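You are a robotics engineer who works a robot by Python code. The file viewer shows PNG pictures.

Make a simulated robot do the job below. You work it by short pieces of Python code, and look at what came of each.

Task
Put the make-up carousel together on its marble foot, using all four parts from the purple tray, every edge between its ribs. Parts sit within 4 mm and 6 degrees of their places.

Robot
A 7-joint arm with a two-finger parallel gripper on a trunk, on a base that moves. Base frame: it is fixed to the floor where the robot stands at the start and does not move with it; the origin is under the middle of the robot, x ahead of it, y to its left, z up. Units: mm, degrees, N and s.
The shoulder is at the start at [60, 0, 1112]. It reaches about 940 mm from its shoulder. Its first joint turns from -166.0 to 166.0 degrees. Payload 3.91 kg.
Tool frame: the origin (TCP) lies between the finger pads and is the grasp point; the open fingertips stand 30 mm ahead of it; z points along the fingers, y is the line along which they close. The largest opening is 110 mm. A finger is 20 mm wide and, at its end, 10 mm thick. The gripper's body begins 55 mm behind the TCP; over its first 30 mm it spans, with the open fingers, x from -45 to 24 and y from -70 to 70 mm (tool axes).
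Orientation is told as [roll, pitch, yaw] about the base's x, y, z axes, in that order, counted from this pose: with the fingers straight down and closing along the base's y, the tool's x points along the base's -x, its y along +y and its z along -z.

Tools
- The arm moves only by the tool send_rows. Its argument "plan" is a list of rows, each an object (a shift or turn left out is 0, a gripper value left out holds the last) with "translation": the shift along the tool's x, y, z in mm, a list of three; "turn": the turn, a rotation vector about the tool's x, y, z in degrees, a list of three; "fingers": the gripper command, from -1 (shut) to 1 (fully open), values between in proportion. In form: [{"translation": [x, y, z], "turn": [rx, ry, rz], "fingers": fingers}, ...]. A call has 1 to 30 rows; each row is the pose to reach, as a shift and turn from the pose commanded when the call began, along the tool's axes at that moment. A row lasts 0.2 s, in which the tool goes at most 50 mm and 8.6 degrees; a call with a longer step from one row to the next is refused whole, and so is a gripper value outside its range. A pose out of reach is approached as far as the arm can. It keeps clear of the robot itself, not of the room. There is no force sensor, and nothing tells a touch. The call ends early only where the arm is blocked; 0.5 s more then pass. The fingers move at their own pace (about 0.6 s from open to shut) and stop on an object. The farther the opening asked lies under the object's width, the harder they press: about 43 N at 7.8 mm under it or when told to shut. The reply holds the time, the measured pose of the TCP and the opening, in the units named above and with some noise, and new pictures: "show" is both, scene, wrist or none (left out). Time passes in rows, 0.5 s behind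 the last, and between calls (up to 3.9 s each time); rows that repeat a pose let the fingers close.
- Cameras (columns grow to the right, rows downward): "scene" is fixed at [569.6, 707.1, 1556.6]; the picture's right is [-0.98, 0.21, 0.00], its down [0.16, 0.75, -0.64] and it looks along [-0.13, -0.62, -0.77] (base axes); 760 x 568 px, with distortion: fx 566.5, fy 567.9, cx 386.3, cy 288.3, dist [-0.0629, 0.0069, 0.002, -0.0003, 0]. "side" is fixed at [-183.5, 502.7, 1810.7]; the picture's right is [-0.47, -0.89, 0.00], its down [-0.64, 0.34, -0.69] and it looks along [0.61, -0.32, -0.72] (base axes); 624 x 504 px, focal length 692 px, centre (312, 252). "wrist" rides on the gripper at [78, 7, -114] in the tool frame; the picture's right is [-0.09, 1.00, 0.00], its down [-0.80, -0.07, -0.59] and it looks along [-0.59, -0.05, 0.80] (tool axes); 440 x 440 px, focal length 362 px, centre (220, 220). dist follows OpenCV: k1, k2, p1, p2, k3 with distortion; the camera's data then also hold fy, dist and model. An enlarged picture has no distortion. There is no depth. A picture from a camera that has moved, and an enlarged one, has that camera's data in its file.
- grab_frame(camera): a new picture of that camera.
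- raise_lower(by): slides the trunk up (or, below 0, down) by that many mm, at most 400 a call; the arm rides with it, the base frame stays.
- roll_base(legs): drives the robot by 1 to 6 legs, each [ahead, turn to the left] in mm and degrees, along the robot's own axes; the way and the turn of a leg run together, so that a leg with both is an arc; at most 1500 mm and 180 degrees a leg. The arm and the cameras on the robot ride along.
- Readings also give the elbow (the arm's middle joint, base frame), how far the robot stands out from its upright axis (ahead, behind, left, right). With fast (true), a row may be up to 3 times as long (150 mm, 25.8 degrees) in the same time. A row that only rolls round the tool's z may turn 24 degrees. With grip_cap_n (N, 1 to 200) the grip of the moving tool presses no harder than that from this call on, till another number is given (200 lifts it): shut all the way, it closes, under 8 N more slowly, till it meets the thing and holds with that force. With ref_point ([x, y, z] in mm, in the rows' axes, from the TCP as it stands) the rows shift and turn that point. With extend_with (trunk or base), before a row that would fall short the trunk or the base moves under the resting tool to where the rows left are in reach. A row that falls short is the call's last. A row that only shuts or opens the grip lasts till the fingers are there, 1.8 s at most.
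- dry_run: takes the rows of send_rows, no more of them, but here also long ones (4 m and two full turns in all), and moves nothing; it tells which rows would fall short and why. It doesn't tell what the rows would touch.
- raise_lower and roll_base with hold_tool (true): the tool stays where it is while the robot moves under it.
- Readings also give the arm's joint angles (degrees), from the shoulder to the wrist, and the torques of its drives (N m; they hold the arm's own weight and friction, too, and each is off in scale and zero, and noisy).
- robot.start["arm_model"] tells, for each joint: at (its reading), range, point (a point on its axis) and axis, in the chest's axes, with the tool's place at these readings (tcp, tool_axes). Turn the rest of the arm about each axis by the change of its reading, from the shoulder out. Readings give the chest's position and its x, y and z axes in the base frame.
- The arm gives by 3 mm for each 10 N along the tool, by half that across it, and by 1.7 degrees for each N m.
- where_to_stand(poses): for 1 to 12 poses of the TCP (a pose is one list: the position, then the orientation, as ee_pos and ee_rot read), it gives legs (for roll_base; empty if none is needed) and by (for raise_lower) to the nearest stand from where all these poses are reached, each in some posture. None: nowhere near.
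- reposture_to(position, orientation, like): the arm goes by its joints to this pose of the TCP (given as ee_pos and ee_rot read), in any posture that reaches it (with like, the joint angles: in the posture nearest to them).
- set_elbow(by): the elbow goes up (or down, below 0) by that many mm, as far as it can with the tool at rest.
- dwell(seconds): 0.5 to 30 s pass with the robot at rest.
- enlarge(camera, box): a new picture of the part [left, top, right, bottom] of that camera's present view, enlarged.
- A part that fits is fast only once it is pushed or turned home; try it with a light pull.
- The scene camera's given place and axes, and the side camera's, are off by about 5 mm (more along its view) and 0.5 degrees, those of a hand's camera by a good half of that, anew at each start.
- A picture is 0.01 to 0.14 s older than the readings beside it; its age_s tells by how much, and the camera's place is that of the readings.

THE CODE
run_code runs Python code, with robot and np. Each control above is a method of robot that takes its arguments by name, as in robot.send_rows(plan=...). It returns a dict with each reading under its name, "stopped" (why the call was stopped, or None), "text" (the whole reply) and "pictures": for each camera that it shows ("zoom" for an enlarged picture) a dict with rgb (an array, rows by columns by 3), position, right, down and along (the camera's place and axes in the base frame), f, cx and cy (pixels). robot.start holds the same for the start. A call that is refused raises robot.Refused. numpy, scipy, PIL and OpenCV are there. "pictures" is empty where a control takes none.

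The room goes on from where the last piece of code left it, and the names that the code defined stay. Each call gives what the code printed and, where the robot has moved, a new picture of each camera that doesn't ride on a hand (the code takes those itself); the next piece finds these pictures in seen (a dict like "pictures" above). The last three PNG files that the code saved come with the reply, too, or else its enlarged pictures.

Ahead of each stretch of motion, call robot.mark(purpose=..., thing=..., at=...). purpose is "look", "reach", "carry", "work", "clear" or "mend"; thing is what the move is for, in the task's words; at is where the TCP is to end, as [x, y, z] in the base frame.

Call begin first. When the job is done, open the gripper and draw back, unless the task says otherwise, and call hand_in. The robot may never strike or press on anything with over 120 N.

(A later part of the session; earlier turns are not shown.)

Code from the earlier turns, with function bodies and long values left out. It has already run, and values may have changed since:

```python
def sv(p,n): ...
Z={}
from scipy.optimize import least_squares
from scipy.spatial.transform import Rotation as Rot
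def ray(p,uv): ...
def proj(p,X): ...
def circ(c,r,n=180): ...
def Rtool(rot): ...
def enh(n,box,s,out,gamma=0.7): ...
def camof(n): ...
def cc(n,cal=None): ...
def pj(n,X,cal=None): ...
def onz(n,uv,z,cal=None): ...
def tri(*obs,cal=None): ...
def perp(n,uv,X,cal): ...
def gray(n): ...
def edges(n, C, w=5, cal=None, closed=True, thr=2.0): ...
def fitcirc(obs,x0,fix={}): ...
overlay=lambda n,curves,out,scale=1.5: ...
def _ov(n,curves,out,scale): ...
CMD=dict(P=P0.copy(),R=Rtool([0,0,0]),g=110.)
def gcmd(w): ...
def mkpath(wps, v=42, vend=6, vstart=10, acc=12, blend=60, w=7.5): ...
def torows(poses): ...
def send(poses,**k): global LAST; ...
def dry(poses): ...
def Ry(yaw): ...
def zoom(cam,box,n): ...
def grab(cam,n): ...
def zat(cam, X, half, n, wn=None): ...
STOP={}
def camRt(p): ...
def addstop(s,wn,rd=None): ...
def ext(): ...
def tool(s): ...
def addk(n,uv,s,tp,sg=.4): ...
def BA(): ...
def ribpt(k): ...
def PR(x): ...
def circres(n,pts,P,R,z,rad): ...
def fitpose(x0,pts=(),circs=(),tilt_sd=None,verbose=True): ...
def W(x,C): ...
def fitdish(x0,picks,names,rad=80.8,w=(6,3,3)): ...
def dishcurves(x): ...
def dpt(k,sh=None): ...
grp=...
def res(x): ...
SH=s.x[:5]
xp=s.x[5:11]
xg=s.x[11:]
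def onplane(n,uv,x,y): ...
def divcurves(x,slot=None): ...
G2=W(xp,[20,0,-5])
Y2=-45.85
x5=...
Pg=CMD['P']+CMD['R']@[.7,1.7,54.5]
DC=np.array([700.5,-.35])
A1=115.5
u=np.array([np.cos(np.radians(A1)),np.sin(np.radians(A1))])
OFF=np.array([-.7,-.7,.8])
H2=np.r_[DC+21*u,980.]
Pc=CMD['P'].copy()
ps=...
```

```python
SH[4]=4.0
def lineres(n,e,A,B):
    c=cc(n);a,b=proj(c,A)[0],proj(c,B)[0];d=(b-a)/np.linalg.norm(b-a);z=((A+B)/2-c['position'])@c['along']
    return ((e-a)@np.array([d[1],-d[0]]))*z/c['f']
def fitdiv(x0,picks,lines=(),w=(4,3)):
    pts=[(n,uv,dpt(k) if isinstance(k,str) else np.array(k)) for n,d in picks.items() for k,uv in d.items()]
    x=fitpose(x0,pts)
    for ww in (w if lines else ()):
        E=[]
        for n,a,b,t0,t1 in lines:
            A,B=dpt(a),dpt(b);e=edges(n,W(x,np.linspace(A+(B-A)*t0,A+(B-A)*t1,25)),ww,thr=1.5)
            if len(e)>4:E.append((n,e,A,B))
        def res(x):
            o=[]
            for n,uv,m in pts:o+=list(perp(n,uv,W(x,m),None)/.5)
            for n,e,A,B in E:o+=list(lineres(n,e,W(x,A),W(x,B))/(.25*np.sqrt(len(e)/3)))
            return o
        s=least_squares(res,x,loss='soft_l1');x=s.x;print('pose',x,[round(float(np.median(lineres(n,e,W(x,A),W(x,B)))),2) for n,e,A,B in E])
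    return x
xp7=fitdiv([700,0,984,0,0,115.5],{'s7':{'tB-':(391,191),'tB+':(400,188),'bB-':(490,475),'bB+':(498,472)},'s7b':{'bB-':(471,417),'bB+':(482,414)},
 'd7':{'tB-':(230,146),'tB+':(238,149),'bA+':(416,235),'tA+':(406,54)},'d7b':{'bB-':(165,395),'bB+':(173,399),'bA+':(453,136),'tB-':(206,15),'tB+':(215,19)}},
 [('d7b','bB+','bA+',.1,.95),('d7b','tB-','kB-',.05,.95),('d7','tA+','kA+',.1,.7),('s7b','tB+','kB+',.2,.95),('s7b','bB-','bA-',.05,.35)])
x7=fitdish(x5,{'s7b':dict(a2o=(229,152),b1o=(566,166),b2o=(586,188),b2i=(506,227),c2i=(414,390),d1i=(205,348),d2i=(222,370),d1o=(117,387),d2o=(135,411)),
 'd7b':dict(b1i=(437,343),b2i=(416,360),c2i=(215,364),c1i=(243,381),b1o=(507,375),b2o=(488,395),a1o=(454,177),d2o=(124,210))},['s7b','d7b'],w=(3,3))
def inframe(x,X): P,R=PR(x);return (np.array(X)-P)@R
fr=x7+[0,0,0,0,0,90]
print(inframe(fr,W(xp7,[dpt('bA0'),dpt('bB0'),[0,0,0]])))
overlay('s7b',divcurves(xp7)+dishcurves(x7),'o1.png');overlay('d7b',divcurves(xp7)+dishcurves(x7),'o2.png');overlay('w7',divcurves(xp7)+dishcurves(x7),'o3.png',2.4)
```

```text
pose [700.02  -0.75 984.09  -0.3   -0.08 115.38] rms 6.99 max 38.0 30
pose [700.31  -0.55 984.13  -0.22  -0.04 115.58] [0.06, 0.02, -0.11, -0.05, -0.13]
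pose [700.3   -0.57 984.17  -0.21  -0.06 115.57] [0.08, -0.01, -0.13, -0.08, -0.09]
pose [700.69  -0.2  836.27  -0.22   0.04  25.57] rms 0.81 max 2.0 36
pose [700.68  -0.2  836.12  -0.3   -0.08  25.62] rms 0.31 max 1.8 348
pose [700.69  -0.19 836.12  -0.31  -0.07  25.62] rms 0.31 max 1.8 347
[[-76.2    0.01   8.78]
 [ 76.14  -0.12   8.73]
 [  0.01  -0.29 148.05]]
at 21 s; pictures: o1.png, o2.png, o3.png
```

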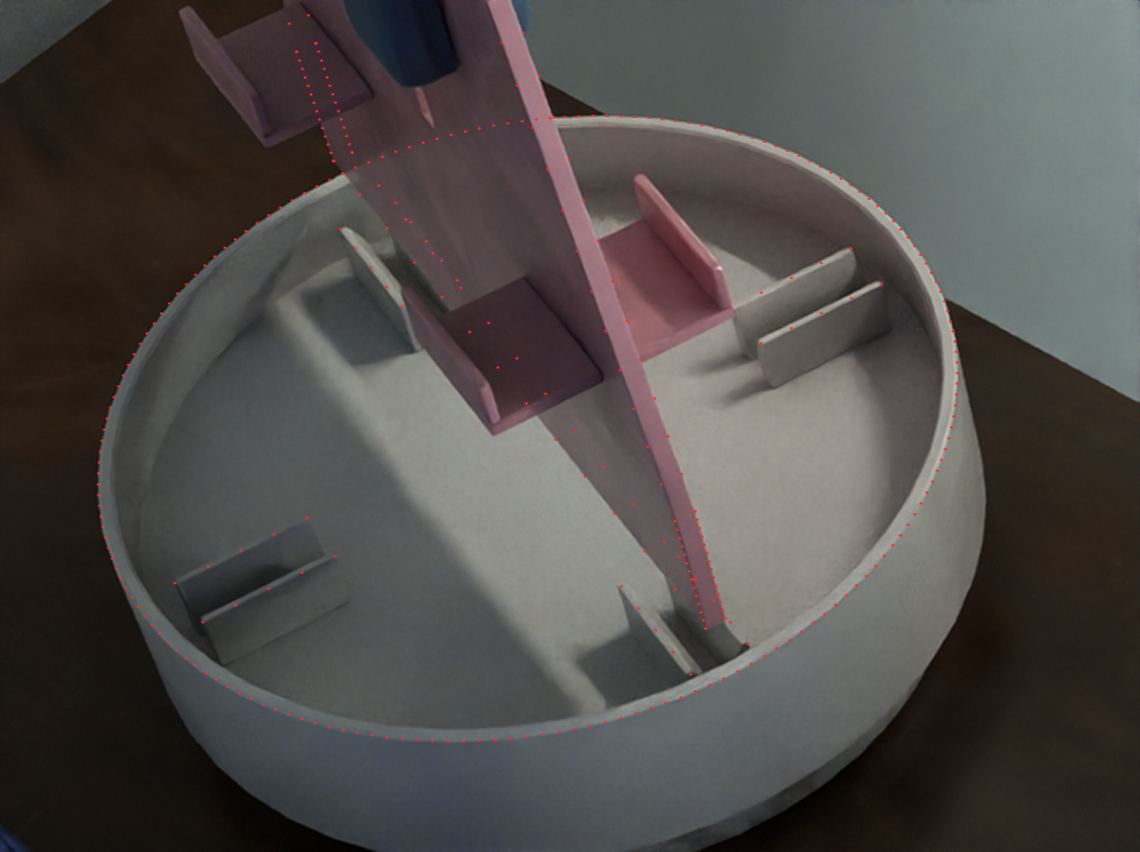

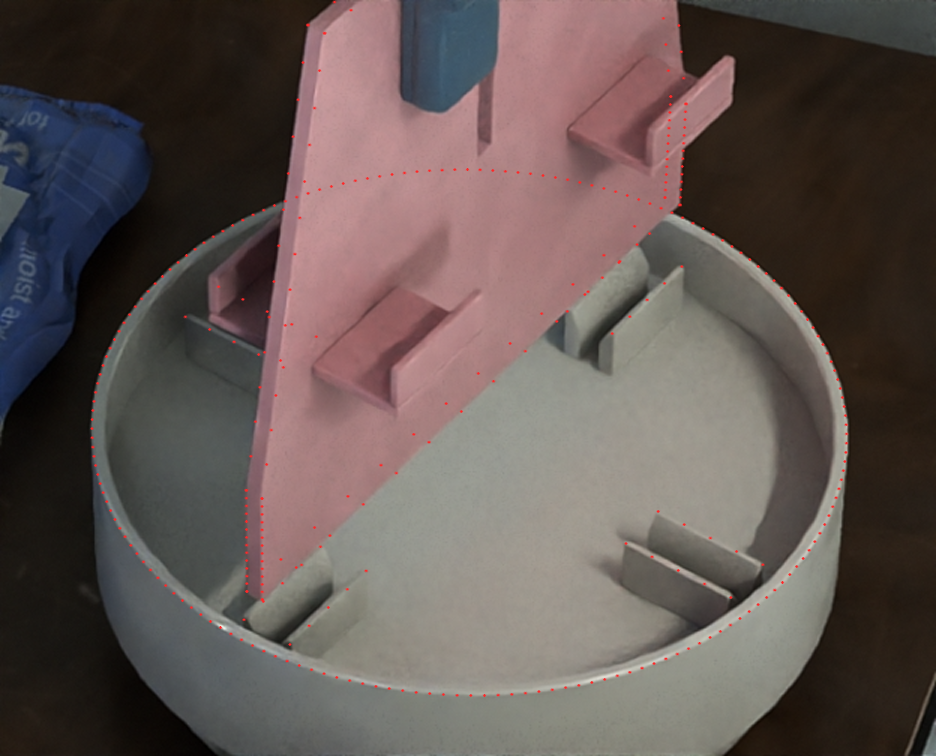

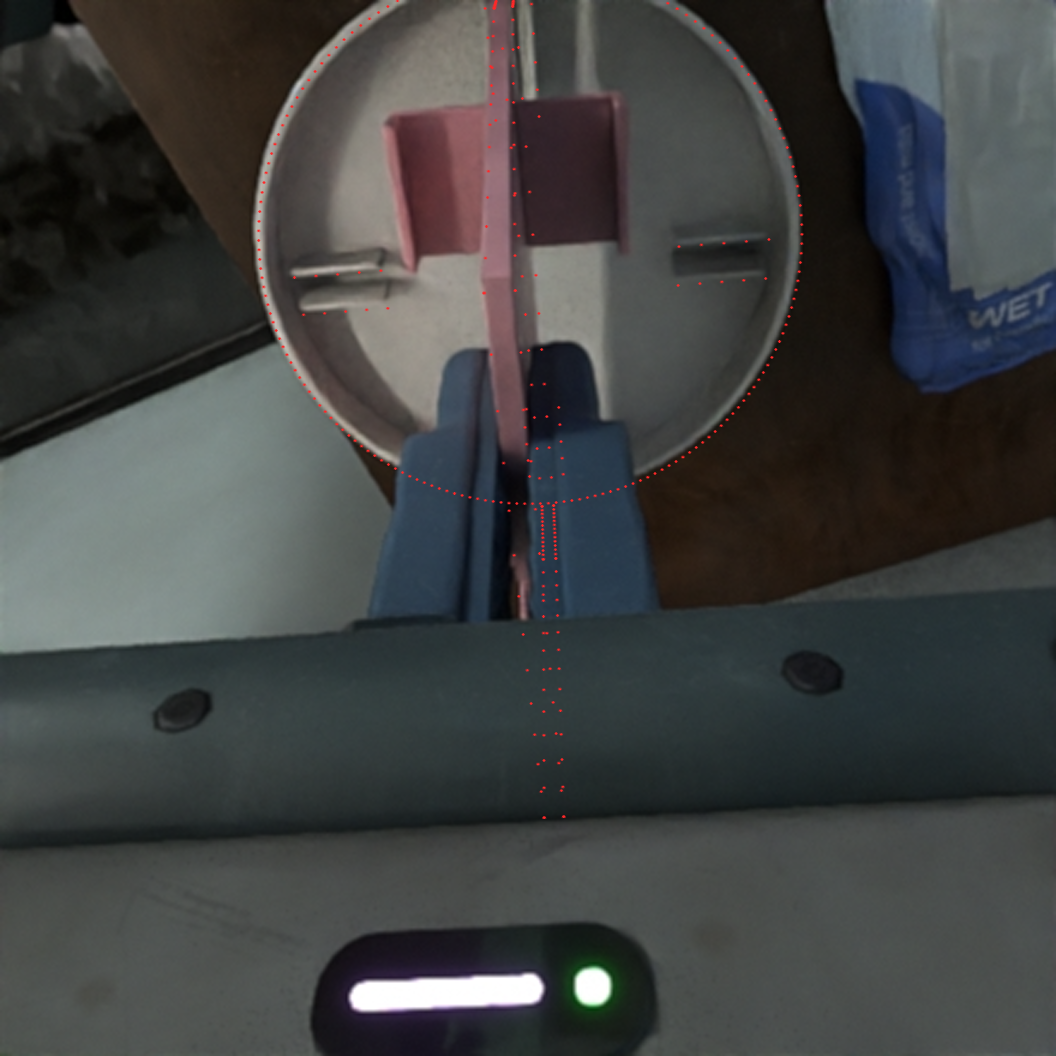

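```python
robot.mark(purpose='carry',thing='pink divider into the base dish ribs',at=[691.3,18.8,954.])
Pc=CMD['P'].copy()
ps=mkpath([(Pc+[0,0,-27.2],CMD['R'],0)],v=5.5,vstart=5,vend=3)
r=send(ps)
grab('wrist','w8');addstop(8,'w8');print(tool(8)[0])
zat('scene',[700,0,880],140,'s8');zat('side',[700,0,880],125,'d8')
xp8=xp7+[0,0,-26.05,0,0,0]
overlay('s8',divcurves(xp8)+dishcurves(x7),'o1.png');overlay('d8',divcurves(xp8)+dishcurves(x7),'o2.png')
```

```text
6 rows; stopped None t 22.3 pos [692.1, 18.8, 953.8] rot [0.3, -0.3, -64.4] grip 3.5 err [-0.06 -0.5   1.8 ]
 q [-9.3, 51.7, -13.4, 72.8, 12.5, 56.7, 58.4] tq [0.84, -21.31, -2.94, -5.4, 0.01, -0.18, 0.04] elbow [380.9, 42.8, 1317.5] chest [-1.3, -1.1, 1111.5]
[691.67  18.25 954.25]
at 22 s; pictures: scene, side, d8.png, o1.png, o2.png
```

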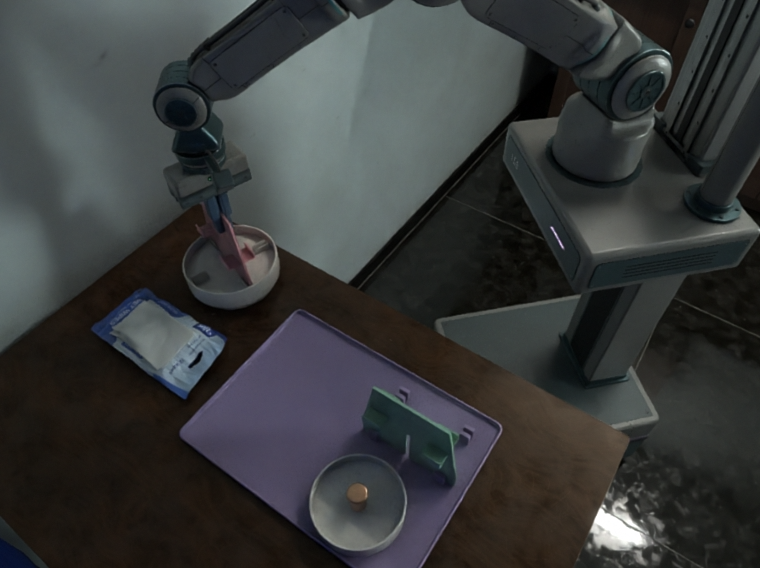

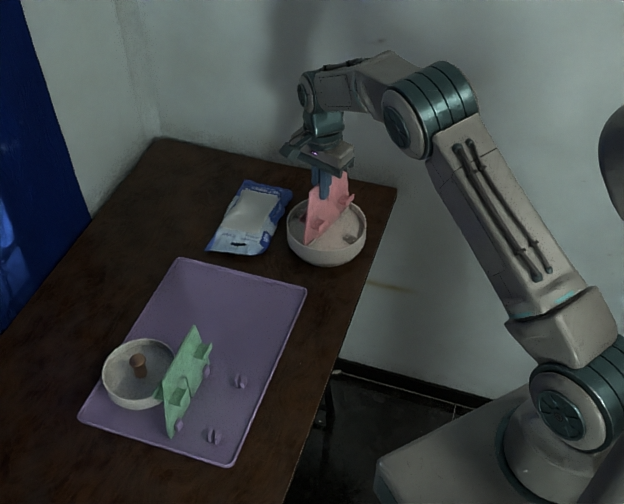

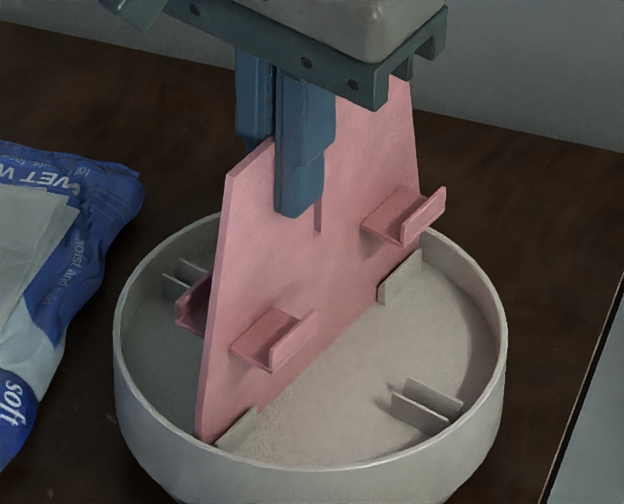

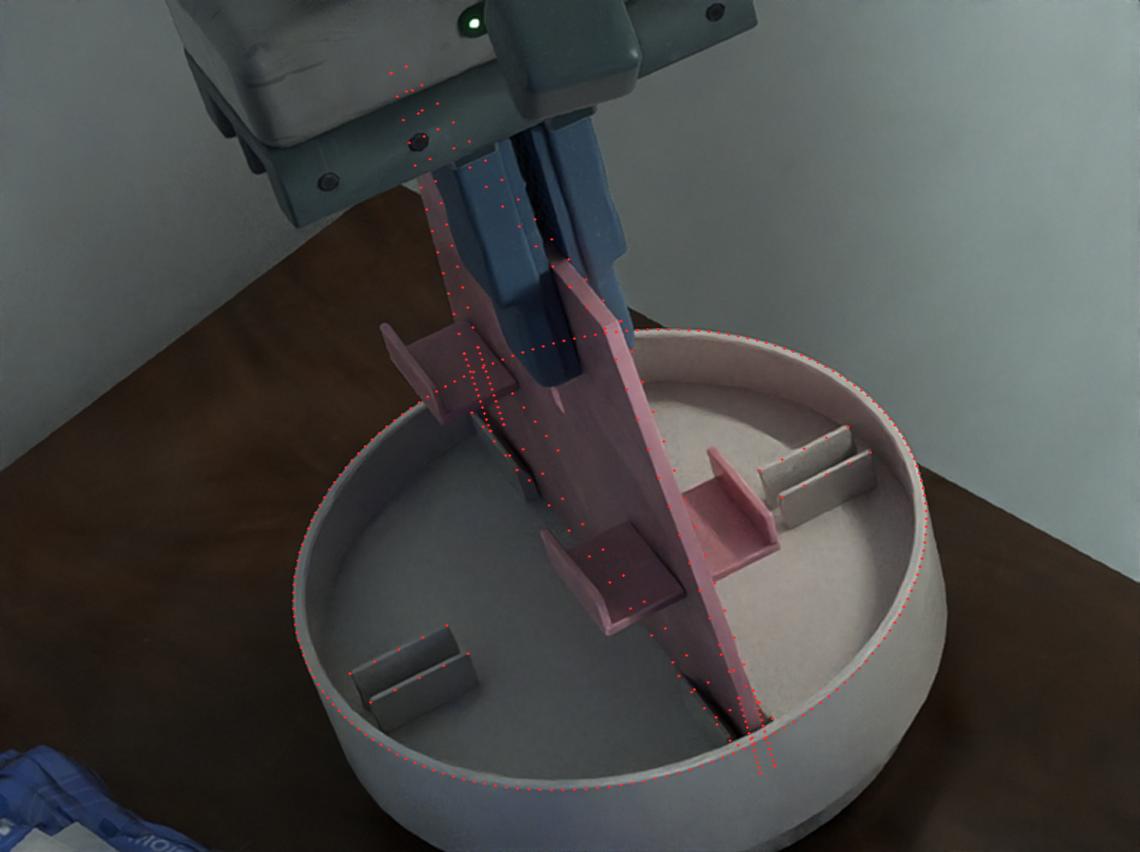

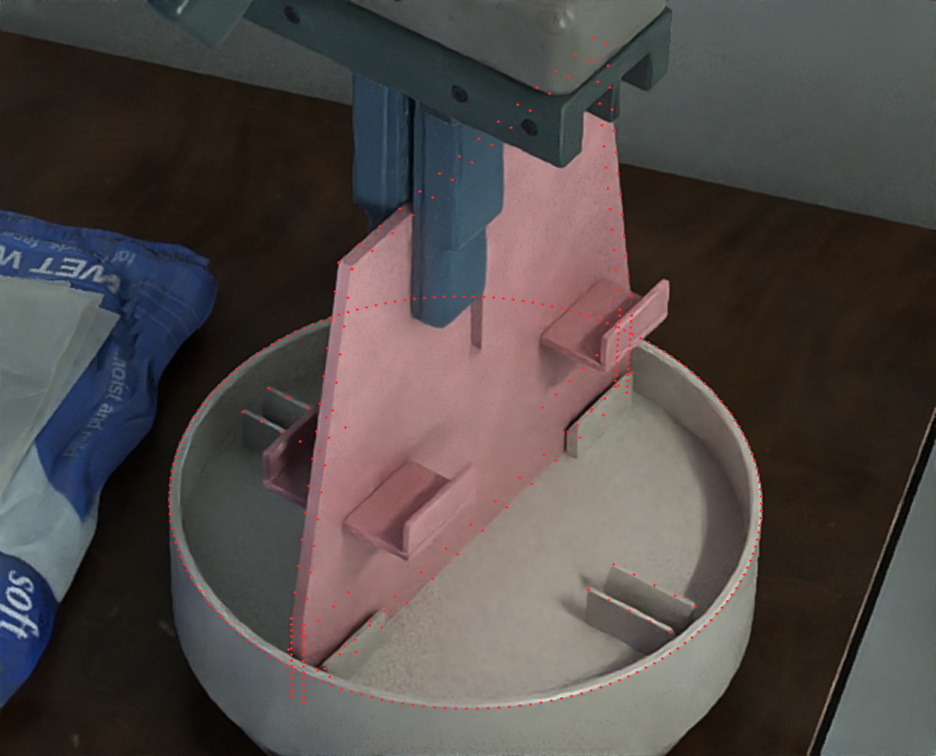

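```python
zat('scene',[474,387,855],125,'gr2');zat('side',[474,387,855],120,'gr3')
xg2=fitdiv(xg,{'gr1':grp['gr1']},[('gr2','tA+','tB+',.05,.95),('gr2','tB+','kB+',.05,.95),('gr2','tA-','kA-',.05,.5),('gr2','bA-','bB-',.6,.7),('gr3','tA-','tB-',.3,.95),('gr3','tB-','kB-',.4,.95),('gr3','tA+','kA+',.05,.4),('gr3','bA+','bB+',.3,.45)])
overlay('gr3',divcurves(xg2),'o2.png')
for s_,n in((5,'w5b'),):
    P,R=tool(s_);print(pj(n,[P+R@[10,-17.8,30],P+R@[10,17.8,30]]))
P,R=tool(5);print('screws',pj('d5b',[P+R@[22.5,-25.8,-63.5],P+R@[22.5,-46,-63.5],P+R@[22.5,25.8,-63.5]]),'tips',pj('d5b',[P+R@[10,17.8,30],P+R@[-10,17.8,30],P+R@[10,-17.8,30]]))
for s_ in STOP: print(s_,STOP[s_]['P']-STOP[s_]['cmd'][0],tool(s_)[0]-STOP[s_]['cmd'][0])
```

```text
pose [474.56 387.14 922.94   0.24   0.2  134.12] rms 0.32 max 0.5 18
pose [474.51 386.22 921.72  -0.06   0.   134.19] [-0.07, 0.14, -0.18, -0.18, 0.07, -0.03, 0.08, 0.02]
pose [474.52 386.23 921.75  -0.05   0.01 134.19] [-0.08, 0.09, -0.16, -0.21, 0.03, -0.0, 0.09, -0.01]
[[ 89.3   72.12]
 [353.32  51.67]]
screws [[348.87 132.17]
 [453.29 161.14]
 [ 86.38  59.37]] tips [[213.56 308.81]
 [255.58 228.1 ]
 [381.89 357.07]]
0 [0. 0. 0.] [-0.35 -1.04  0.43]
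1 [-0.8 -0.9 -0.5] [-0.56 -0.65  0.42]
2 [-1.7  1.1  3. ] [-1.41  1.42  1.83]
3 [-1.  -1.3  1.1] [-2.3  -0.94  2.3 ]
4 [-0.4  -0.45  2.8 ] [-0.08 -0.35  4.2 ]
5 [-1.16 -2.02  0.5 ] [-0.55 -2.08  0.16]
6 [-0.59 -0.8   3.4 ] [-0.61  0.04  1.33]
7 [-0.26 -0.6   1.6 ] [-1.36 -0.04  0.67]
8 [-0.06 -0.5   1.8 ] [-0.49 -1.06  2.25]
at 22 s; pictures: gr2.png, gr3.png, o2.png
```

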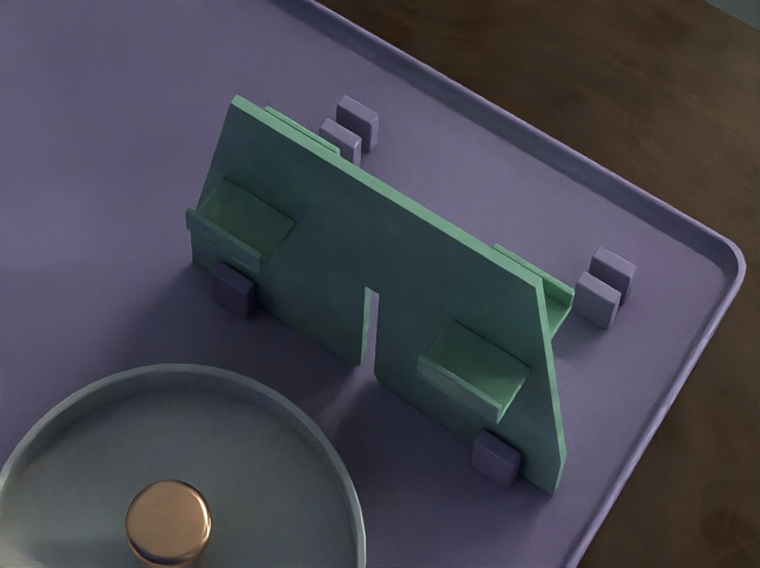

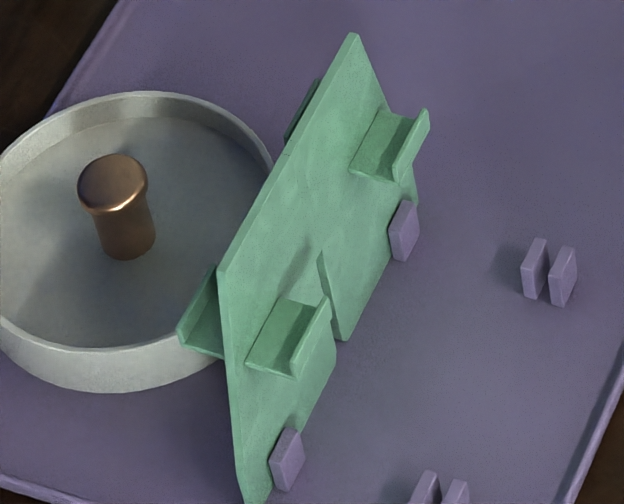

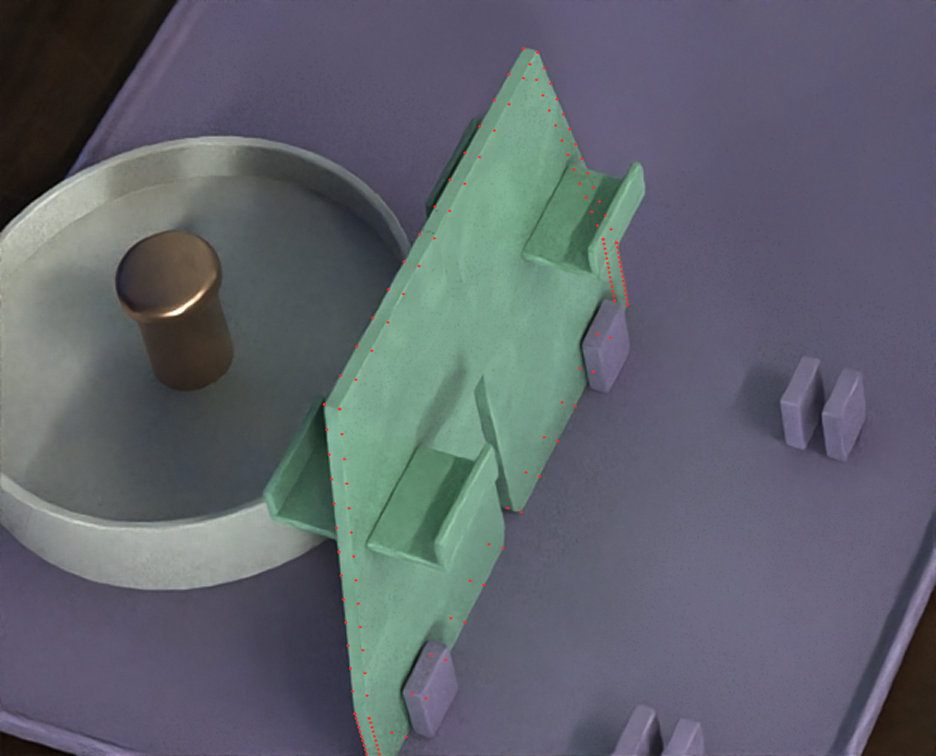

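```python
robot.mark(purpose='clear',thing='pink divider',at=[691.3,18.8,1005])
Pc=CMD['P'].copy();Rc=CMD['R'].copy()
r=send([(Pc+[0,0,.8],Rc,26.)])
G3=W(xg2,[24,0,-5]);Y3=-45.8;OFF=np.array([-.7,-.7,1.])
robot.mark(purpose='reach',thing='green divider',at=G3.round(1).tolist())
ps=mkpath([(Pc+[0,0,85],Rc,30),(G3-OFF+[0,0,95],Ry(Y3),32),(G3-OFF,Ry(Y3),20)],v=44,vstart=8,blend=[42,50],vend=1.5,acc=11)
ps+=[(G3-OFF,Ry(Y3),18.),(G3-OFF,Ry(Y3),0.)]
r=send(ps)
grab('wrist','w9');addstop(9,'w9');print(tool(9)[0])
zat('scene',[700,0,880],140,'s9');zat('scene',[474,387,855],125,'s9g');zat('side',[474,387,855],120,'d9g')
overlay('s9',divcurves(xp8)+dishcurves(x7),'o1.png');overlay('s9g',divcurves(xg2),'o2.png');sv(Z['w9'],'w9.png')
```

```text
1 rows; stopped None t 22.9 pos [693.0, 17.5, 953.7] rot [-0.2, 0.2, -64.4] grip 26.4 err [ 0.84 -1.8   0.9 ]
 q [-9.1, 52.2, -13.3, 72.0, 12.5, 57.4, 58.3] tq [0.57, -22.2, -2.91, -6.9, -0.02, -0.11, 0.12] elbow [378.9, 40.5, 1315.3] chest [-1.1, -1.1, 1111.4]
20 rows; stopped None t 27.7 pos [457.1, 405.5, 918.0] rot [0.1, -0.1, -45.8] grip 3.2 err [-1.4   1.35  2.25]
 q [-50.2, 46.0, -6.8, 90.7, 6.9, 43.7, 86.3] tq [1.07, -20.44, -2.03, -6.31, -0.05, -0.36, 0.14] elbow [256.0, 224.8, 1349.2] chest [-1.1, -1.0, 1111.4]
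[458.06 405.22 916.8 ]
at 28 s; pictures: scene, side, o1.png, o2.png, w9.png
```

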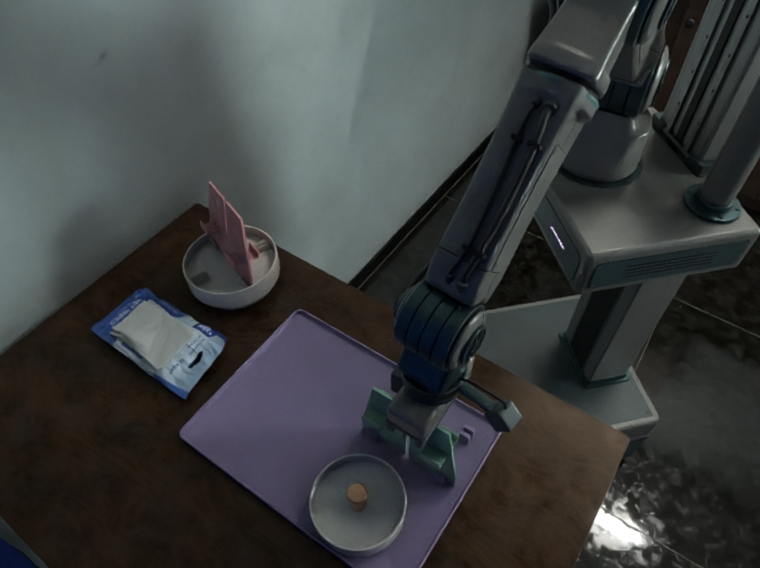

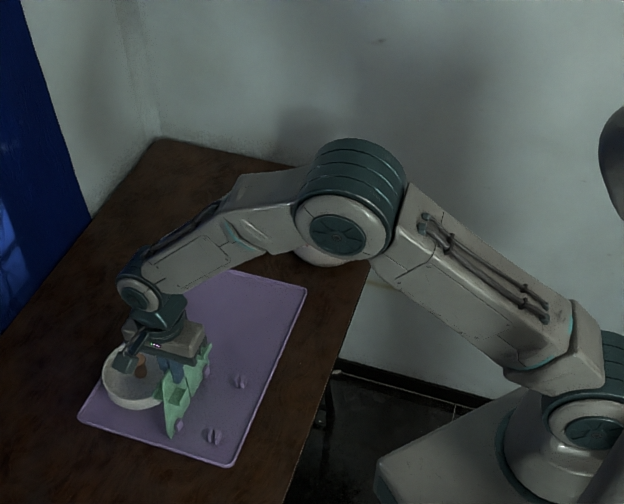

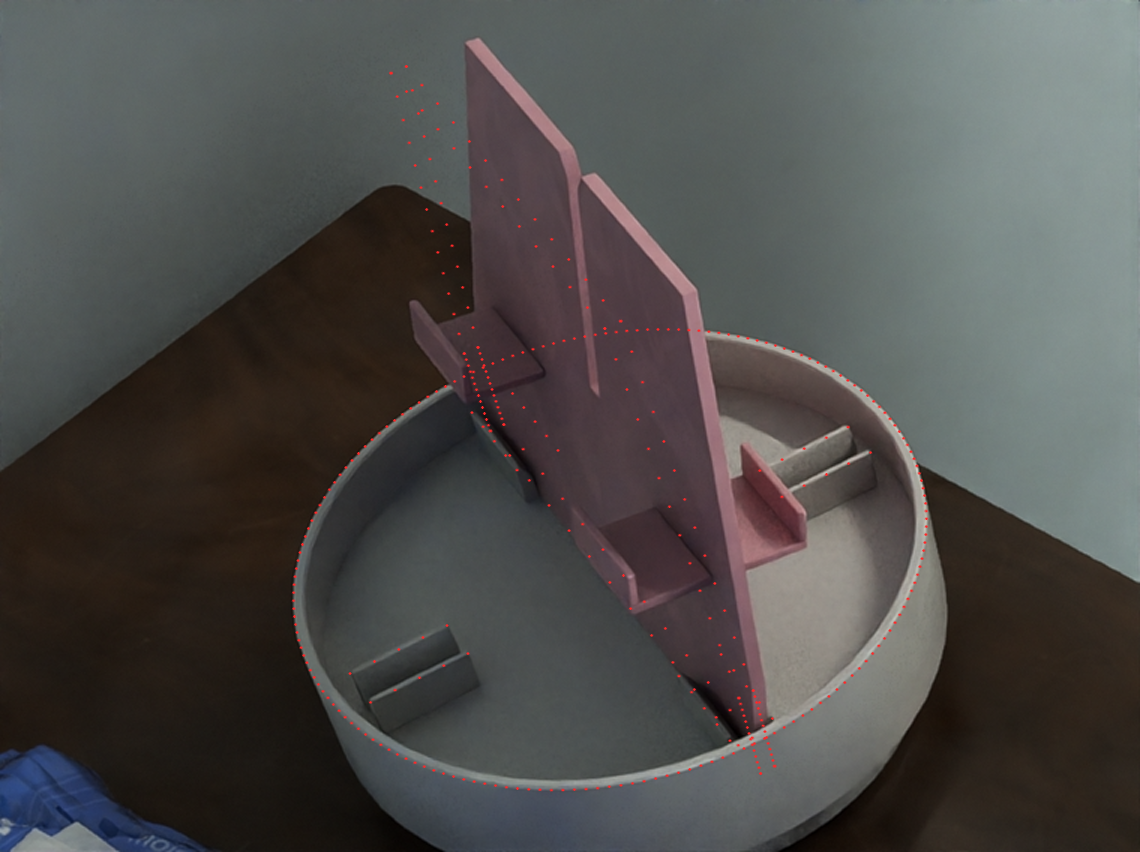

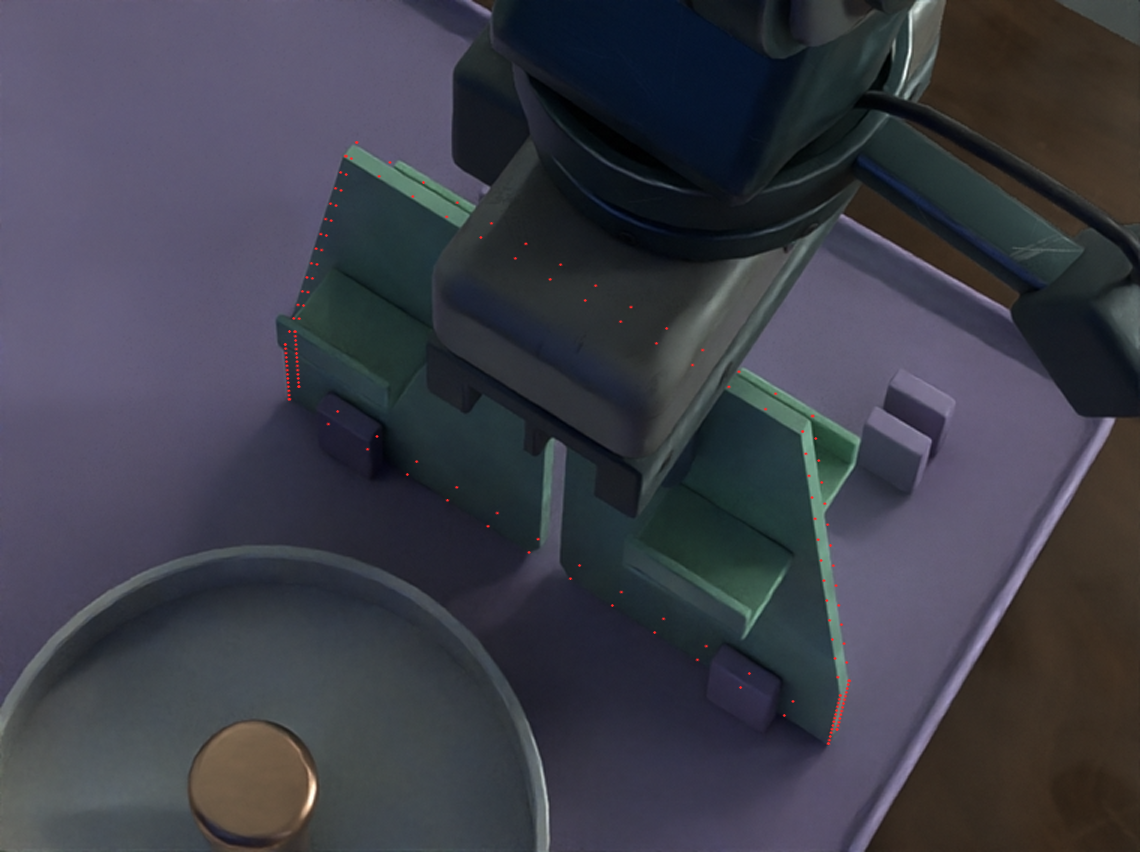

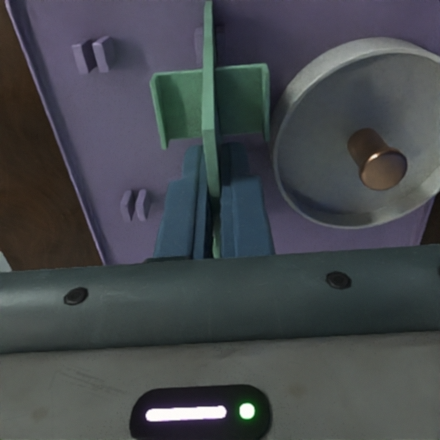

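```python
pp9={'s9':{'tA-':(310,29),'tA+':(319,26),'tB-':(455,196),'tB+':(465,193),(-2.75,-2,-70.5):(393,258),(2.75,-2,-70.5):(398,264)}}
def leanpose(lean,dy,dx,base=None):
    f=fr if base is None else base
    P,R=PR(f);Rl=R@Rot.from_euler('x',lean,degrees=True).as_matrix()
    B=P+R@[dx,dy,-17.3+2*abs(np.sin(np.radians(lean)))]
    return np.r_[B+Rl@[0,0,SH[2]],Rot.from_matrix(Rl).as_euler('xyz',degrees=True)]
def res(v):
    x=leanpose(*v);o=[v[1]/.7]
    for n,d in pp9.items():
        for k,uv in d.items():o+=list(perp(n,uv,W(x,dpt(k) if isinstance(k,str) else k),None)/.5)
    return o
s=least_squares(res,[-9,0,0]);print(s.x,s.fun);xp9=leanpose(*s.x);print(xp9,inframe(fr,W(xp9,[[0,0,0],[0,0,-70.5]])))
overlay('s9',divcurves(xp9),'o1.png')
zoom('wrist',[255,25,440,240],'w9a')
zat('scene',[555,444,815],85,'top3')
```

```text
[-8.13 -0.42 -0.41] [-0.59 -0.42 -0.33  0.51 -0.33 -0.69 -0.21 -0.27 -0.62 -0.07 -0.27  1.27  1.42]
[682.94  -9.33 956.89  -8.44  -0.07 115.62] [[ -0.41  19.29 120.88]
 [ -0.41   9.32  51.09]]
at 28 s; pictures: o1.png, w9a.png, top3.png
```

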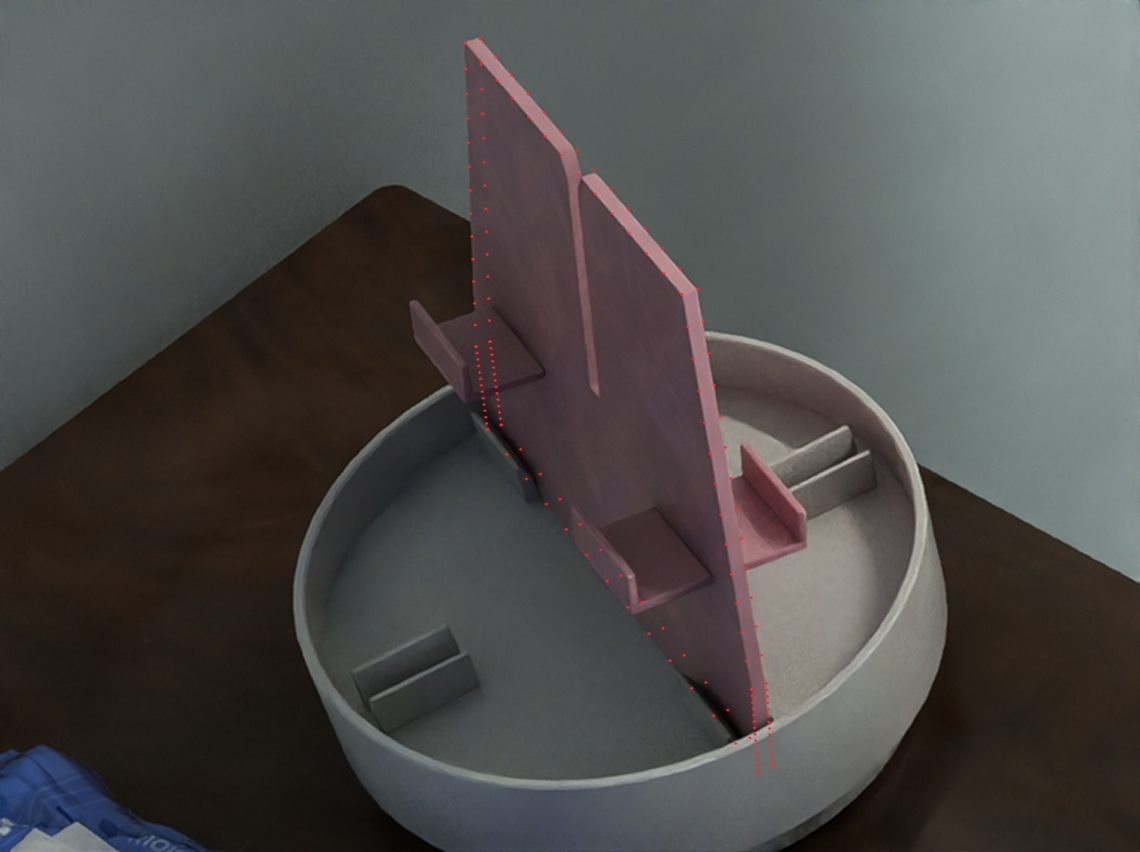

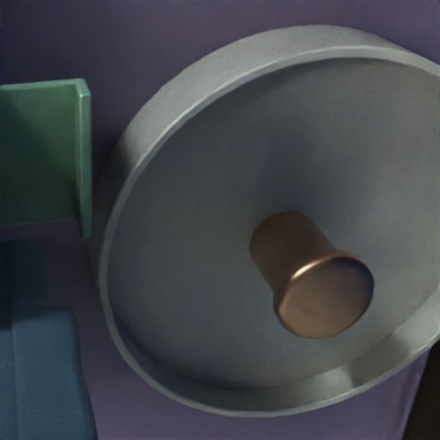

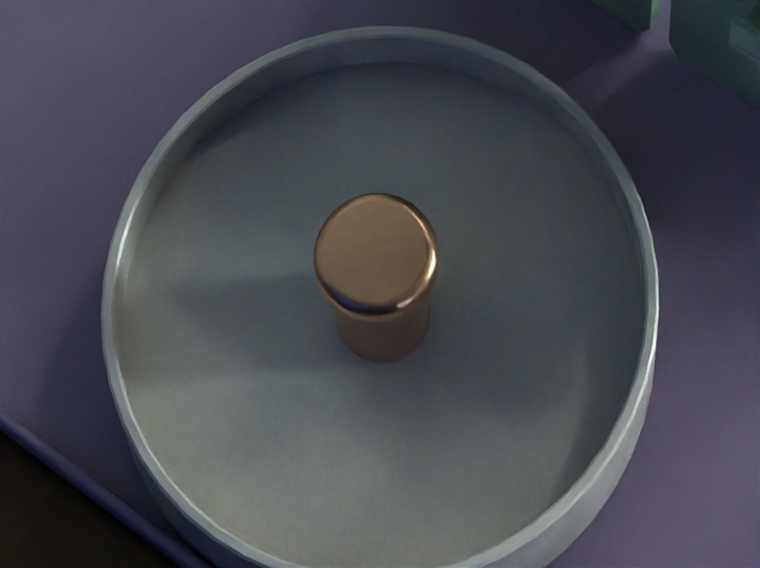

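```python
Pf,Rf=PR(fr)
A2=205.6;u2=np.array([np.cos(np.radians(A2)),np.sin(np.radians(A2)),0]);u1=np.array([np.cos(np.radians(A2-90)),np.sin(np.radians(A2-90)),0])
C2=W(xp9,[0,0,-70.5]);H3=np.r_[(C2+25*u2)[:2],1100.];print(C2,H3)
OFF=np.array([-.7,-.5,1.])
robot.mark(purpose='carry',thing='green divider into the pink slot and the ribs',at=[678,-11,953.5])
Pc=CMD['P'].copy()
ps=mkpath([(Pc+[0,0,165],Ry(Y3),0),(H3-OFF+[0,0,24],Ry(A2-180),0),(H3-OFF,Ry(A2-180),0)],v=42,vstart=6,acc=10,blend=[85,40],vend=2)
dry(ps)
r=send(ps)
grab('wrist','w10');addstop(10,'w10');print(tool(10)[0])
zat('scene',[690,-5,980],150,'s10');zat('side',[690,-5,980],130,'d10')
```

```text
[692.24  -4.77 887.16] [ 669.7   -15.57 1100.  ]
every row is in reach
20 rows; stopped None t 32.1 pos [671.2, -16.4, 1098.3] rot [-0.2, -0.1, 25.3] grip 3.2 err [ 0.8  -1.33 -0.7 ]
 q [1.8, 38.6, 0.6, 70.8, -0.6, 70.3, -26.5] tq [0.07, -21.69, -1.34, -7.61, -0.07, -0.2, 0.19] elbow [325.7, -8.1, 1386.0] chest [-0.8, -1.1, 1111.4]
[ 669.22  -16.44 1098.89]
at 32 s; pictures: scene, side, w10.png, s10.png, d10.png
```

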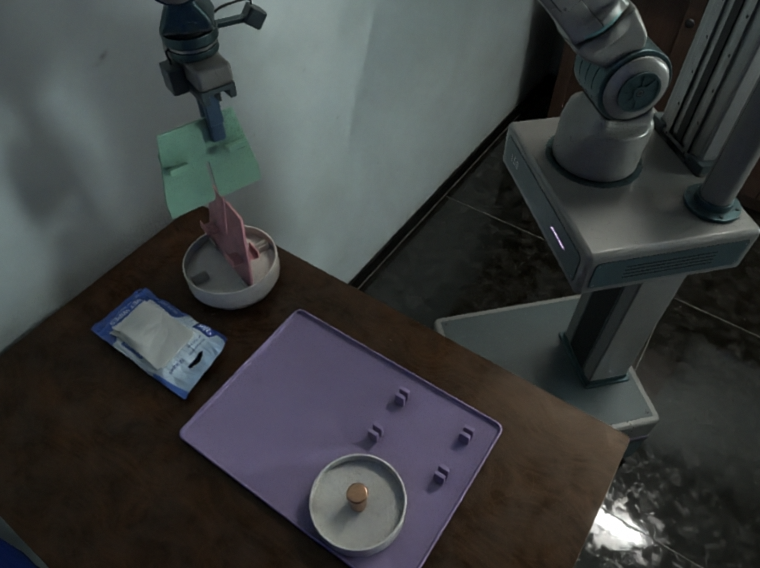

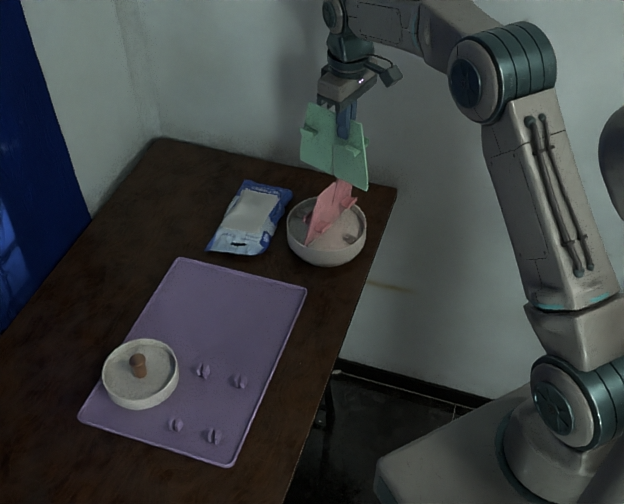

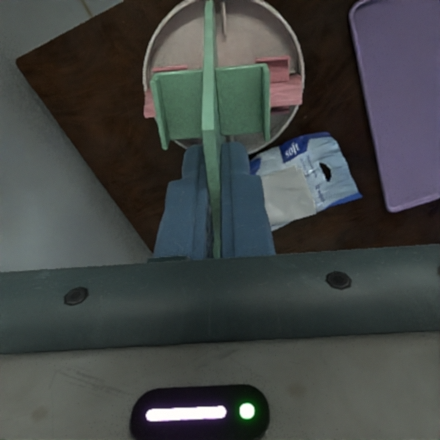

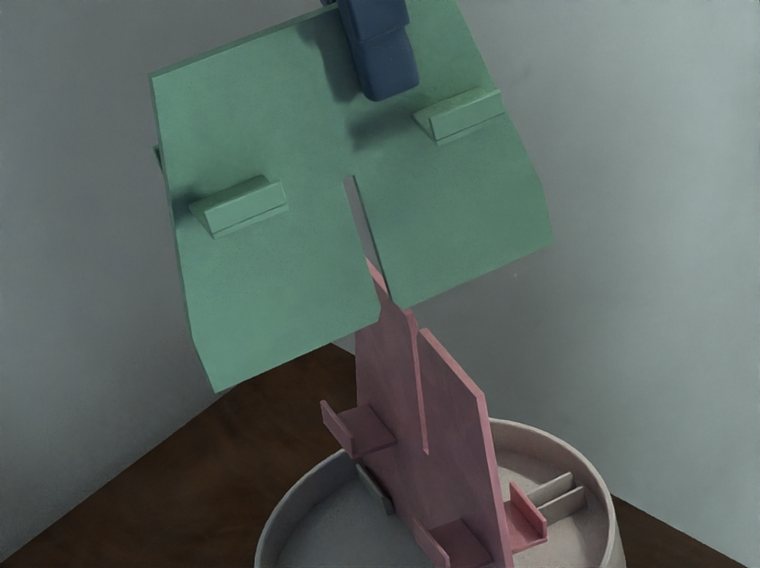

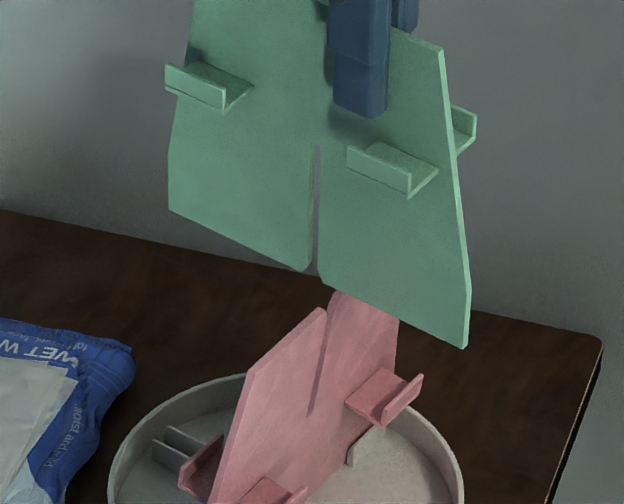

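```python
zat('side',[695,0,885],115,'d10b');zat('scene',[695,0,885],130,'s10b')
xg10=fitdiv([692,-5,1104,0,0,205.6],{'s10':{'tA-':(153,78),'tA+':(149,74),'bA-':(218,393),'bB-':(554,240)},'d10':{'tB-':(438,52),'tB+':(443,48),'bB-':(462,349),'bB+':(468,345),'bA-':(169,208)}},
 [('s10','bA-','bB-',.05,.42),('s10','bA-','bB-',.6,.95),('s10','tB-','kB-',.55,.95),('s10','tA+','kA+',.55,.95),('s10','tA+','tB+',.05,.55),('d10','bA-','bB-',.05,.42),('d10','bA-','bB-',.6,.95),('d10','tB+','kB+',.55,.95),('d10','tA-','kA-',.55,.95)])
xp10=fitdiv(xp9,{'s10':{'tB-':(476,398),'tB+':(485,394)},'d10':{'tB-':(246,373),'tB+':(254,378)},'s9':pp9['s9']},
 [('s10b','tB+','kB+',.05,.5),('s10b','tA-','kA-',.4,.7),('s10b','tA+','tB+',.6,.95),('d10b','tA-','tB-',.6,.95),('d10b','tB-','kB-',.05,.6),('d10b','tA+','kA+',.3,.55),('d10b','bA+','bB+',.35,.65)])
x10=fitpose(x7,[('d10b',pj('d10b',W(x7,ribpt('b1i')))[0],ribpt('b1i'))],[(n,edges(n,W(x7,circ([0,0,0],80.8)),3),0,80.8) for n in('s10b','d10b')])
print('green in dish',inframe(fr,W(xg10,[dpt('bA0'),dpt('bB0'),[0,0,-139.3],[0,0,0]])))
print('pink in dish',inframe(fr,W(xp10,[dpt('bA0'),dpt('bB0'),[0,0,-70.5],[0,0,0]])))
overlay('s10b',divcurves(xg10)+divcurves(xp10)+dishcurves(x7),'o1.png');overlay('d10b',divcurves(xg10)+divcurves(xp10)+dishcurves(x7),'o2.png');overlay('s10',divcurves(xg10),'o3.png')
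```

```text
pose [ 692.12   -6.27 1104.89    0.23   -0.24  205.47] rms 0.7 max 1.8 18
pose [ 691.65   -5.94 1105.15    0.3    -0.04  205.6 ] [-0.01, -0.07, -0.21, 0.43, 0.05, 0.22, -0.03, -0.05, -0.04]
pose [ 691.64   -5.94 1105.14    0.31   -0.04  205.59] [-0.01, -0.09, -0.21, 0.41, 0.02, 0.21, 0.01, -0.1, -0.02]
pose [682.76  -8.57 957.13  -8.54   0.37 115.75] rms 0.87 max 2.1 20
pose [682.86  -8.89 956.92  -8.39   0.35 115.57] [-0.11, 0.04, 0.02, -0.06, 0.05, -0.06]
pose [682.89  -8.92 956.91  -8.33   0.36 115.56] [-0.14, -0.03, 0.04, -0.08, -0.02, 0.02]
pose [700.57  -0.13 836.33  -0.24  -0.17  25.63] rms 0.18 max 1.4 311
green in dish [[ -1.89 -66.14 129.32]
 [ -1.81  86.2  130.24]
 [ -1.85  10.03 129.78]
 [ -0.93   9.18 269.07]]
pink in dish [[-77.26  -0.19 -16.46]
 [ 75.09  -0.34 -17.61]
 [ -0.56   9.33  51.09]
 [ -0.02  19.16 120.9 ]]
at 32 s; pictures: o1.png, o2.png, o3.png
```

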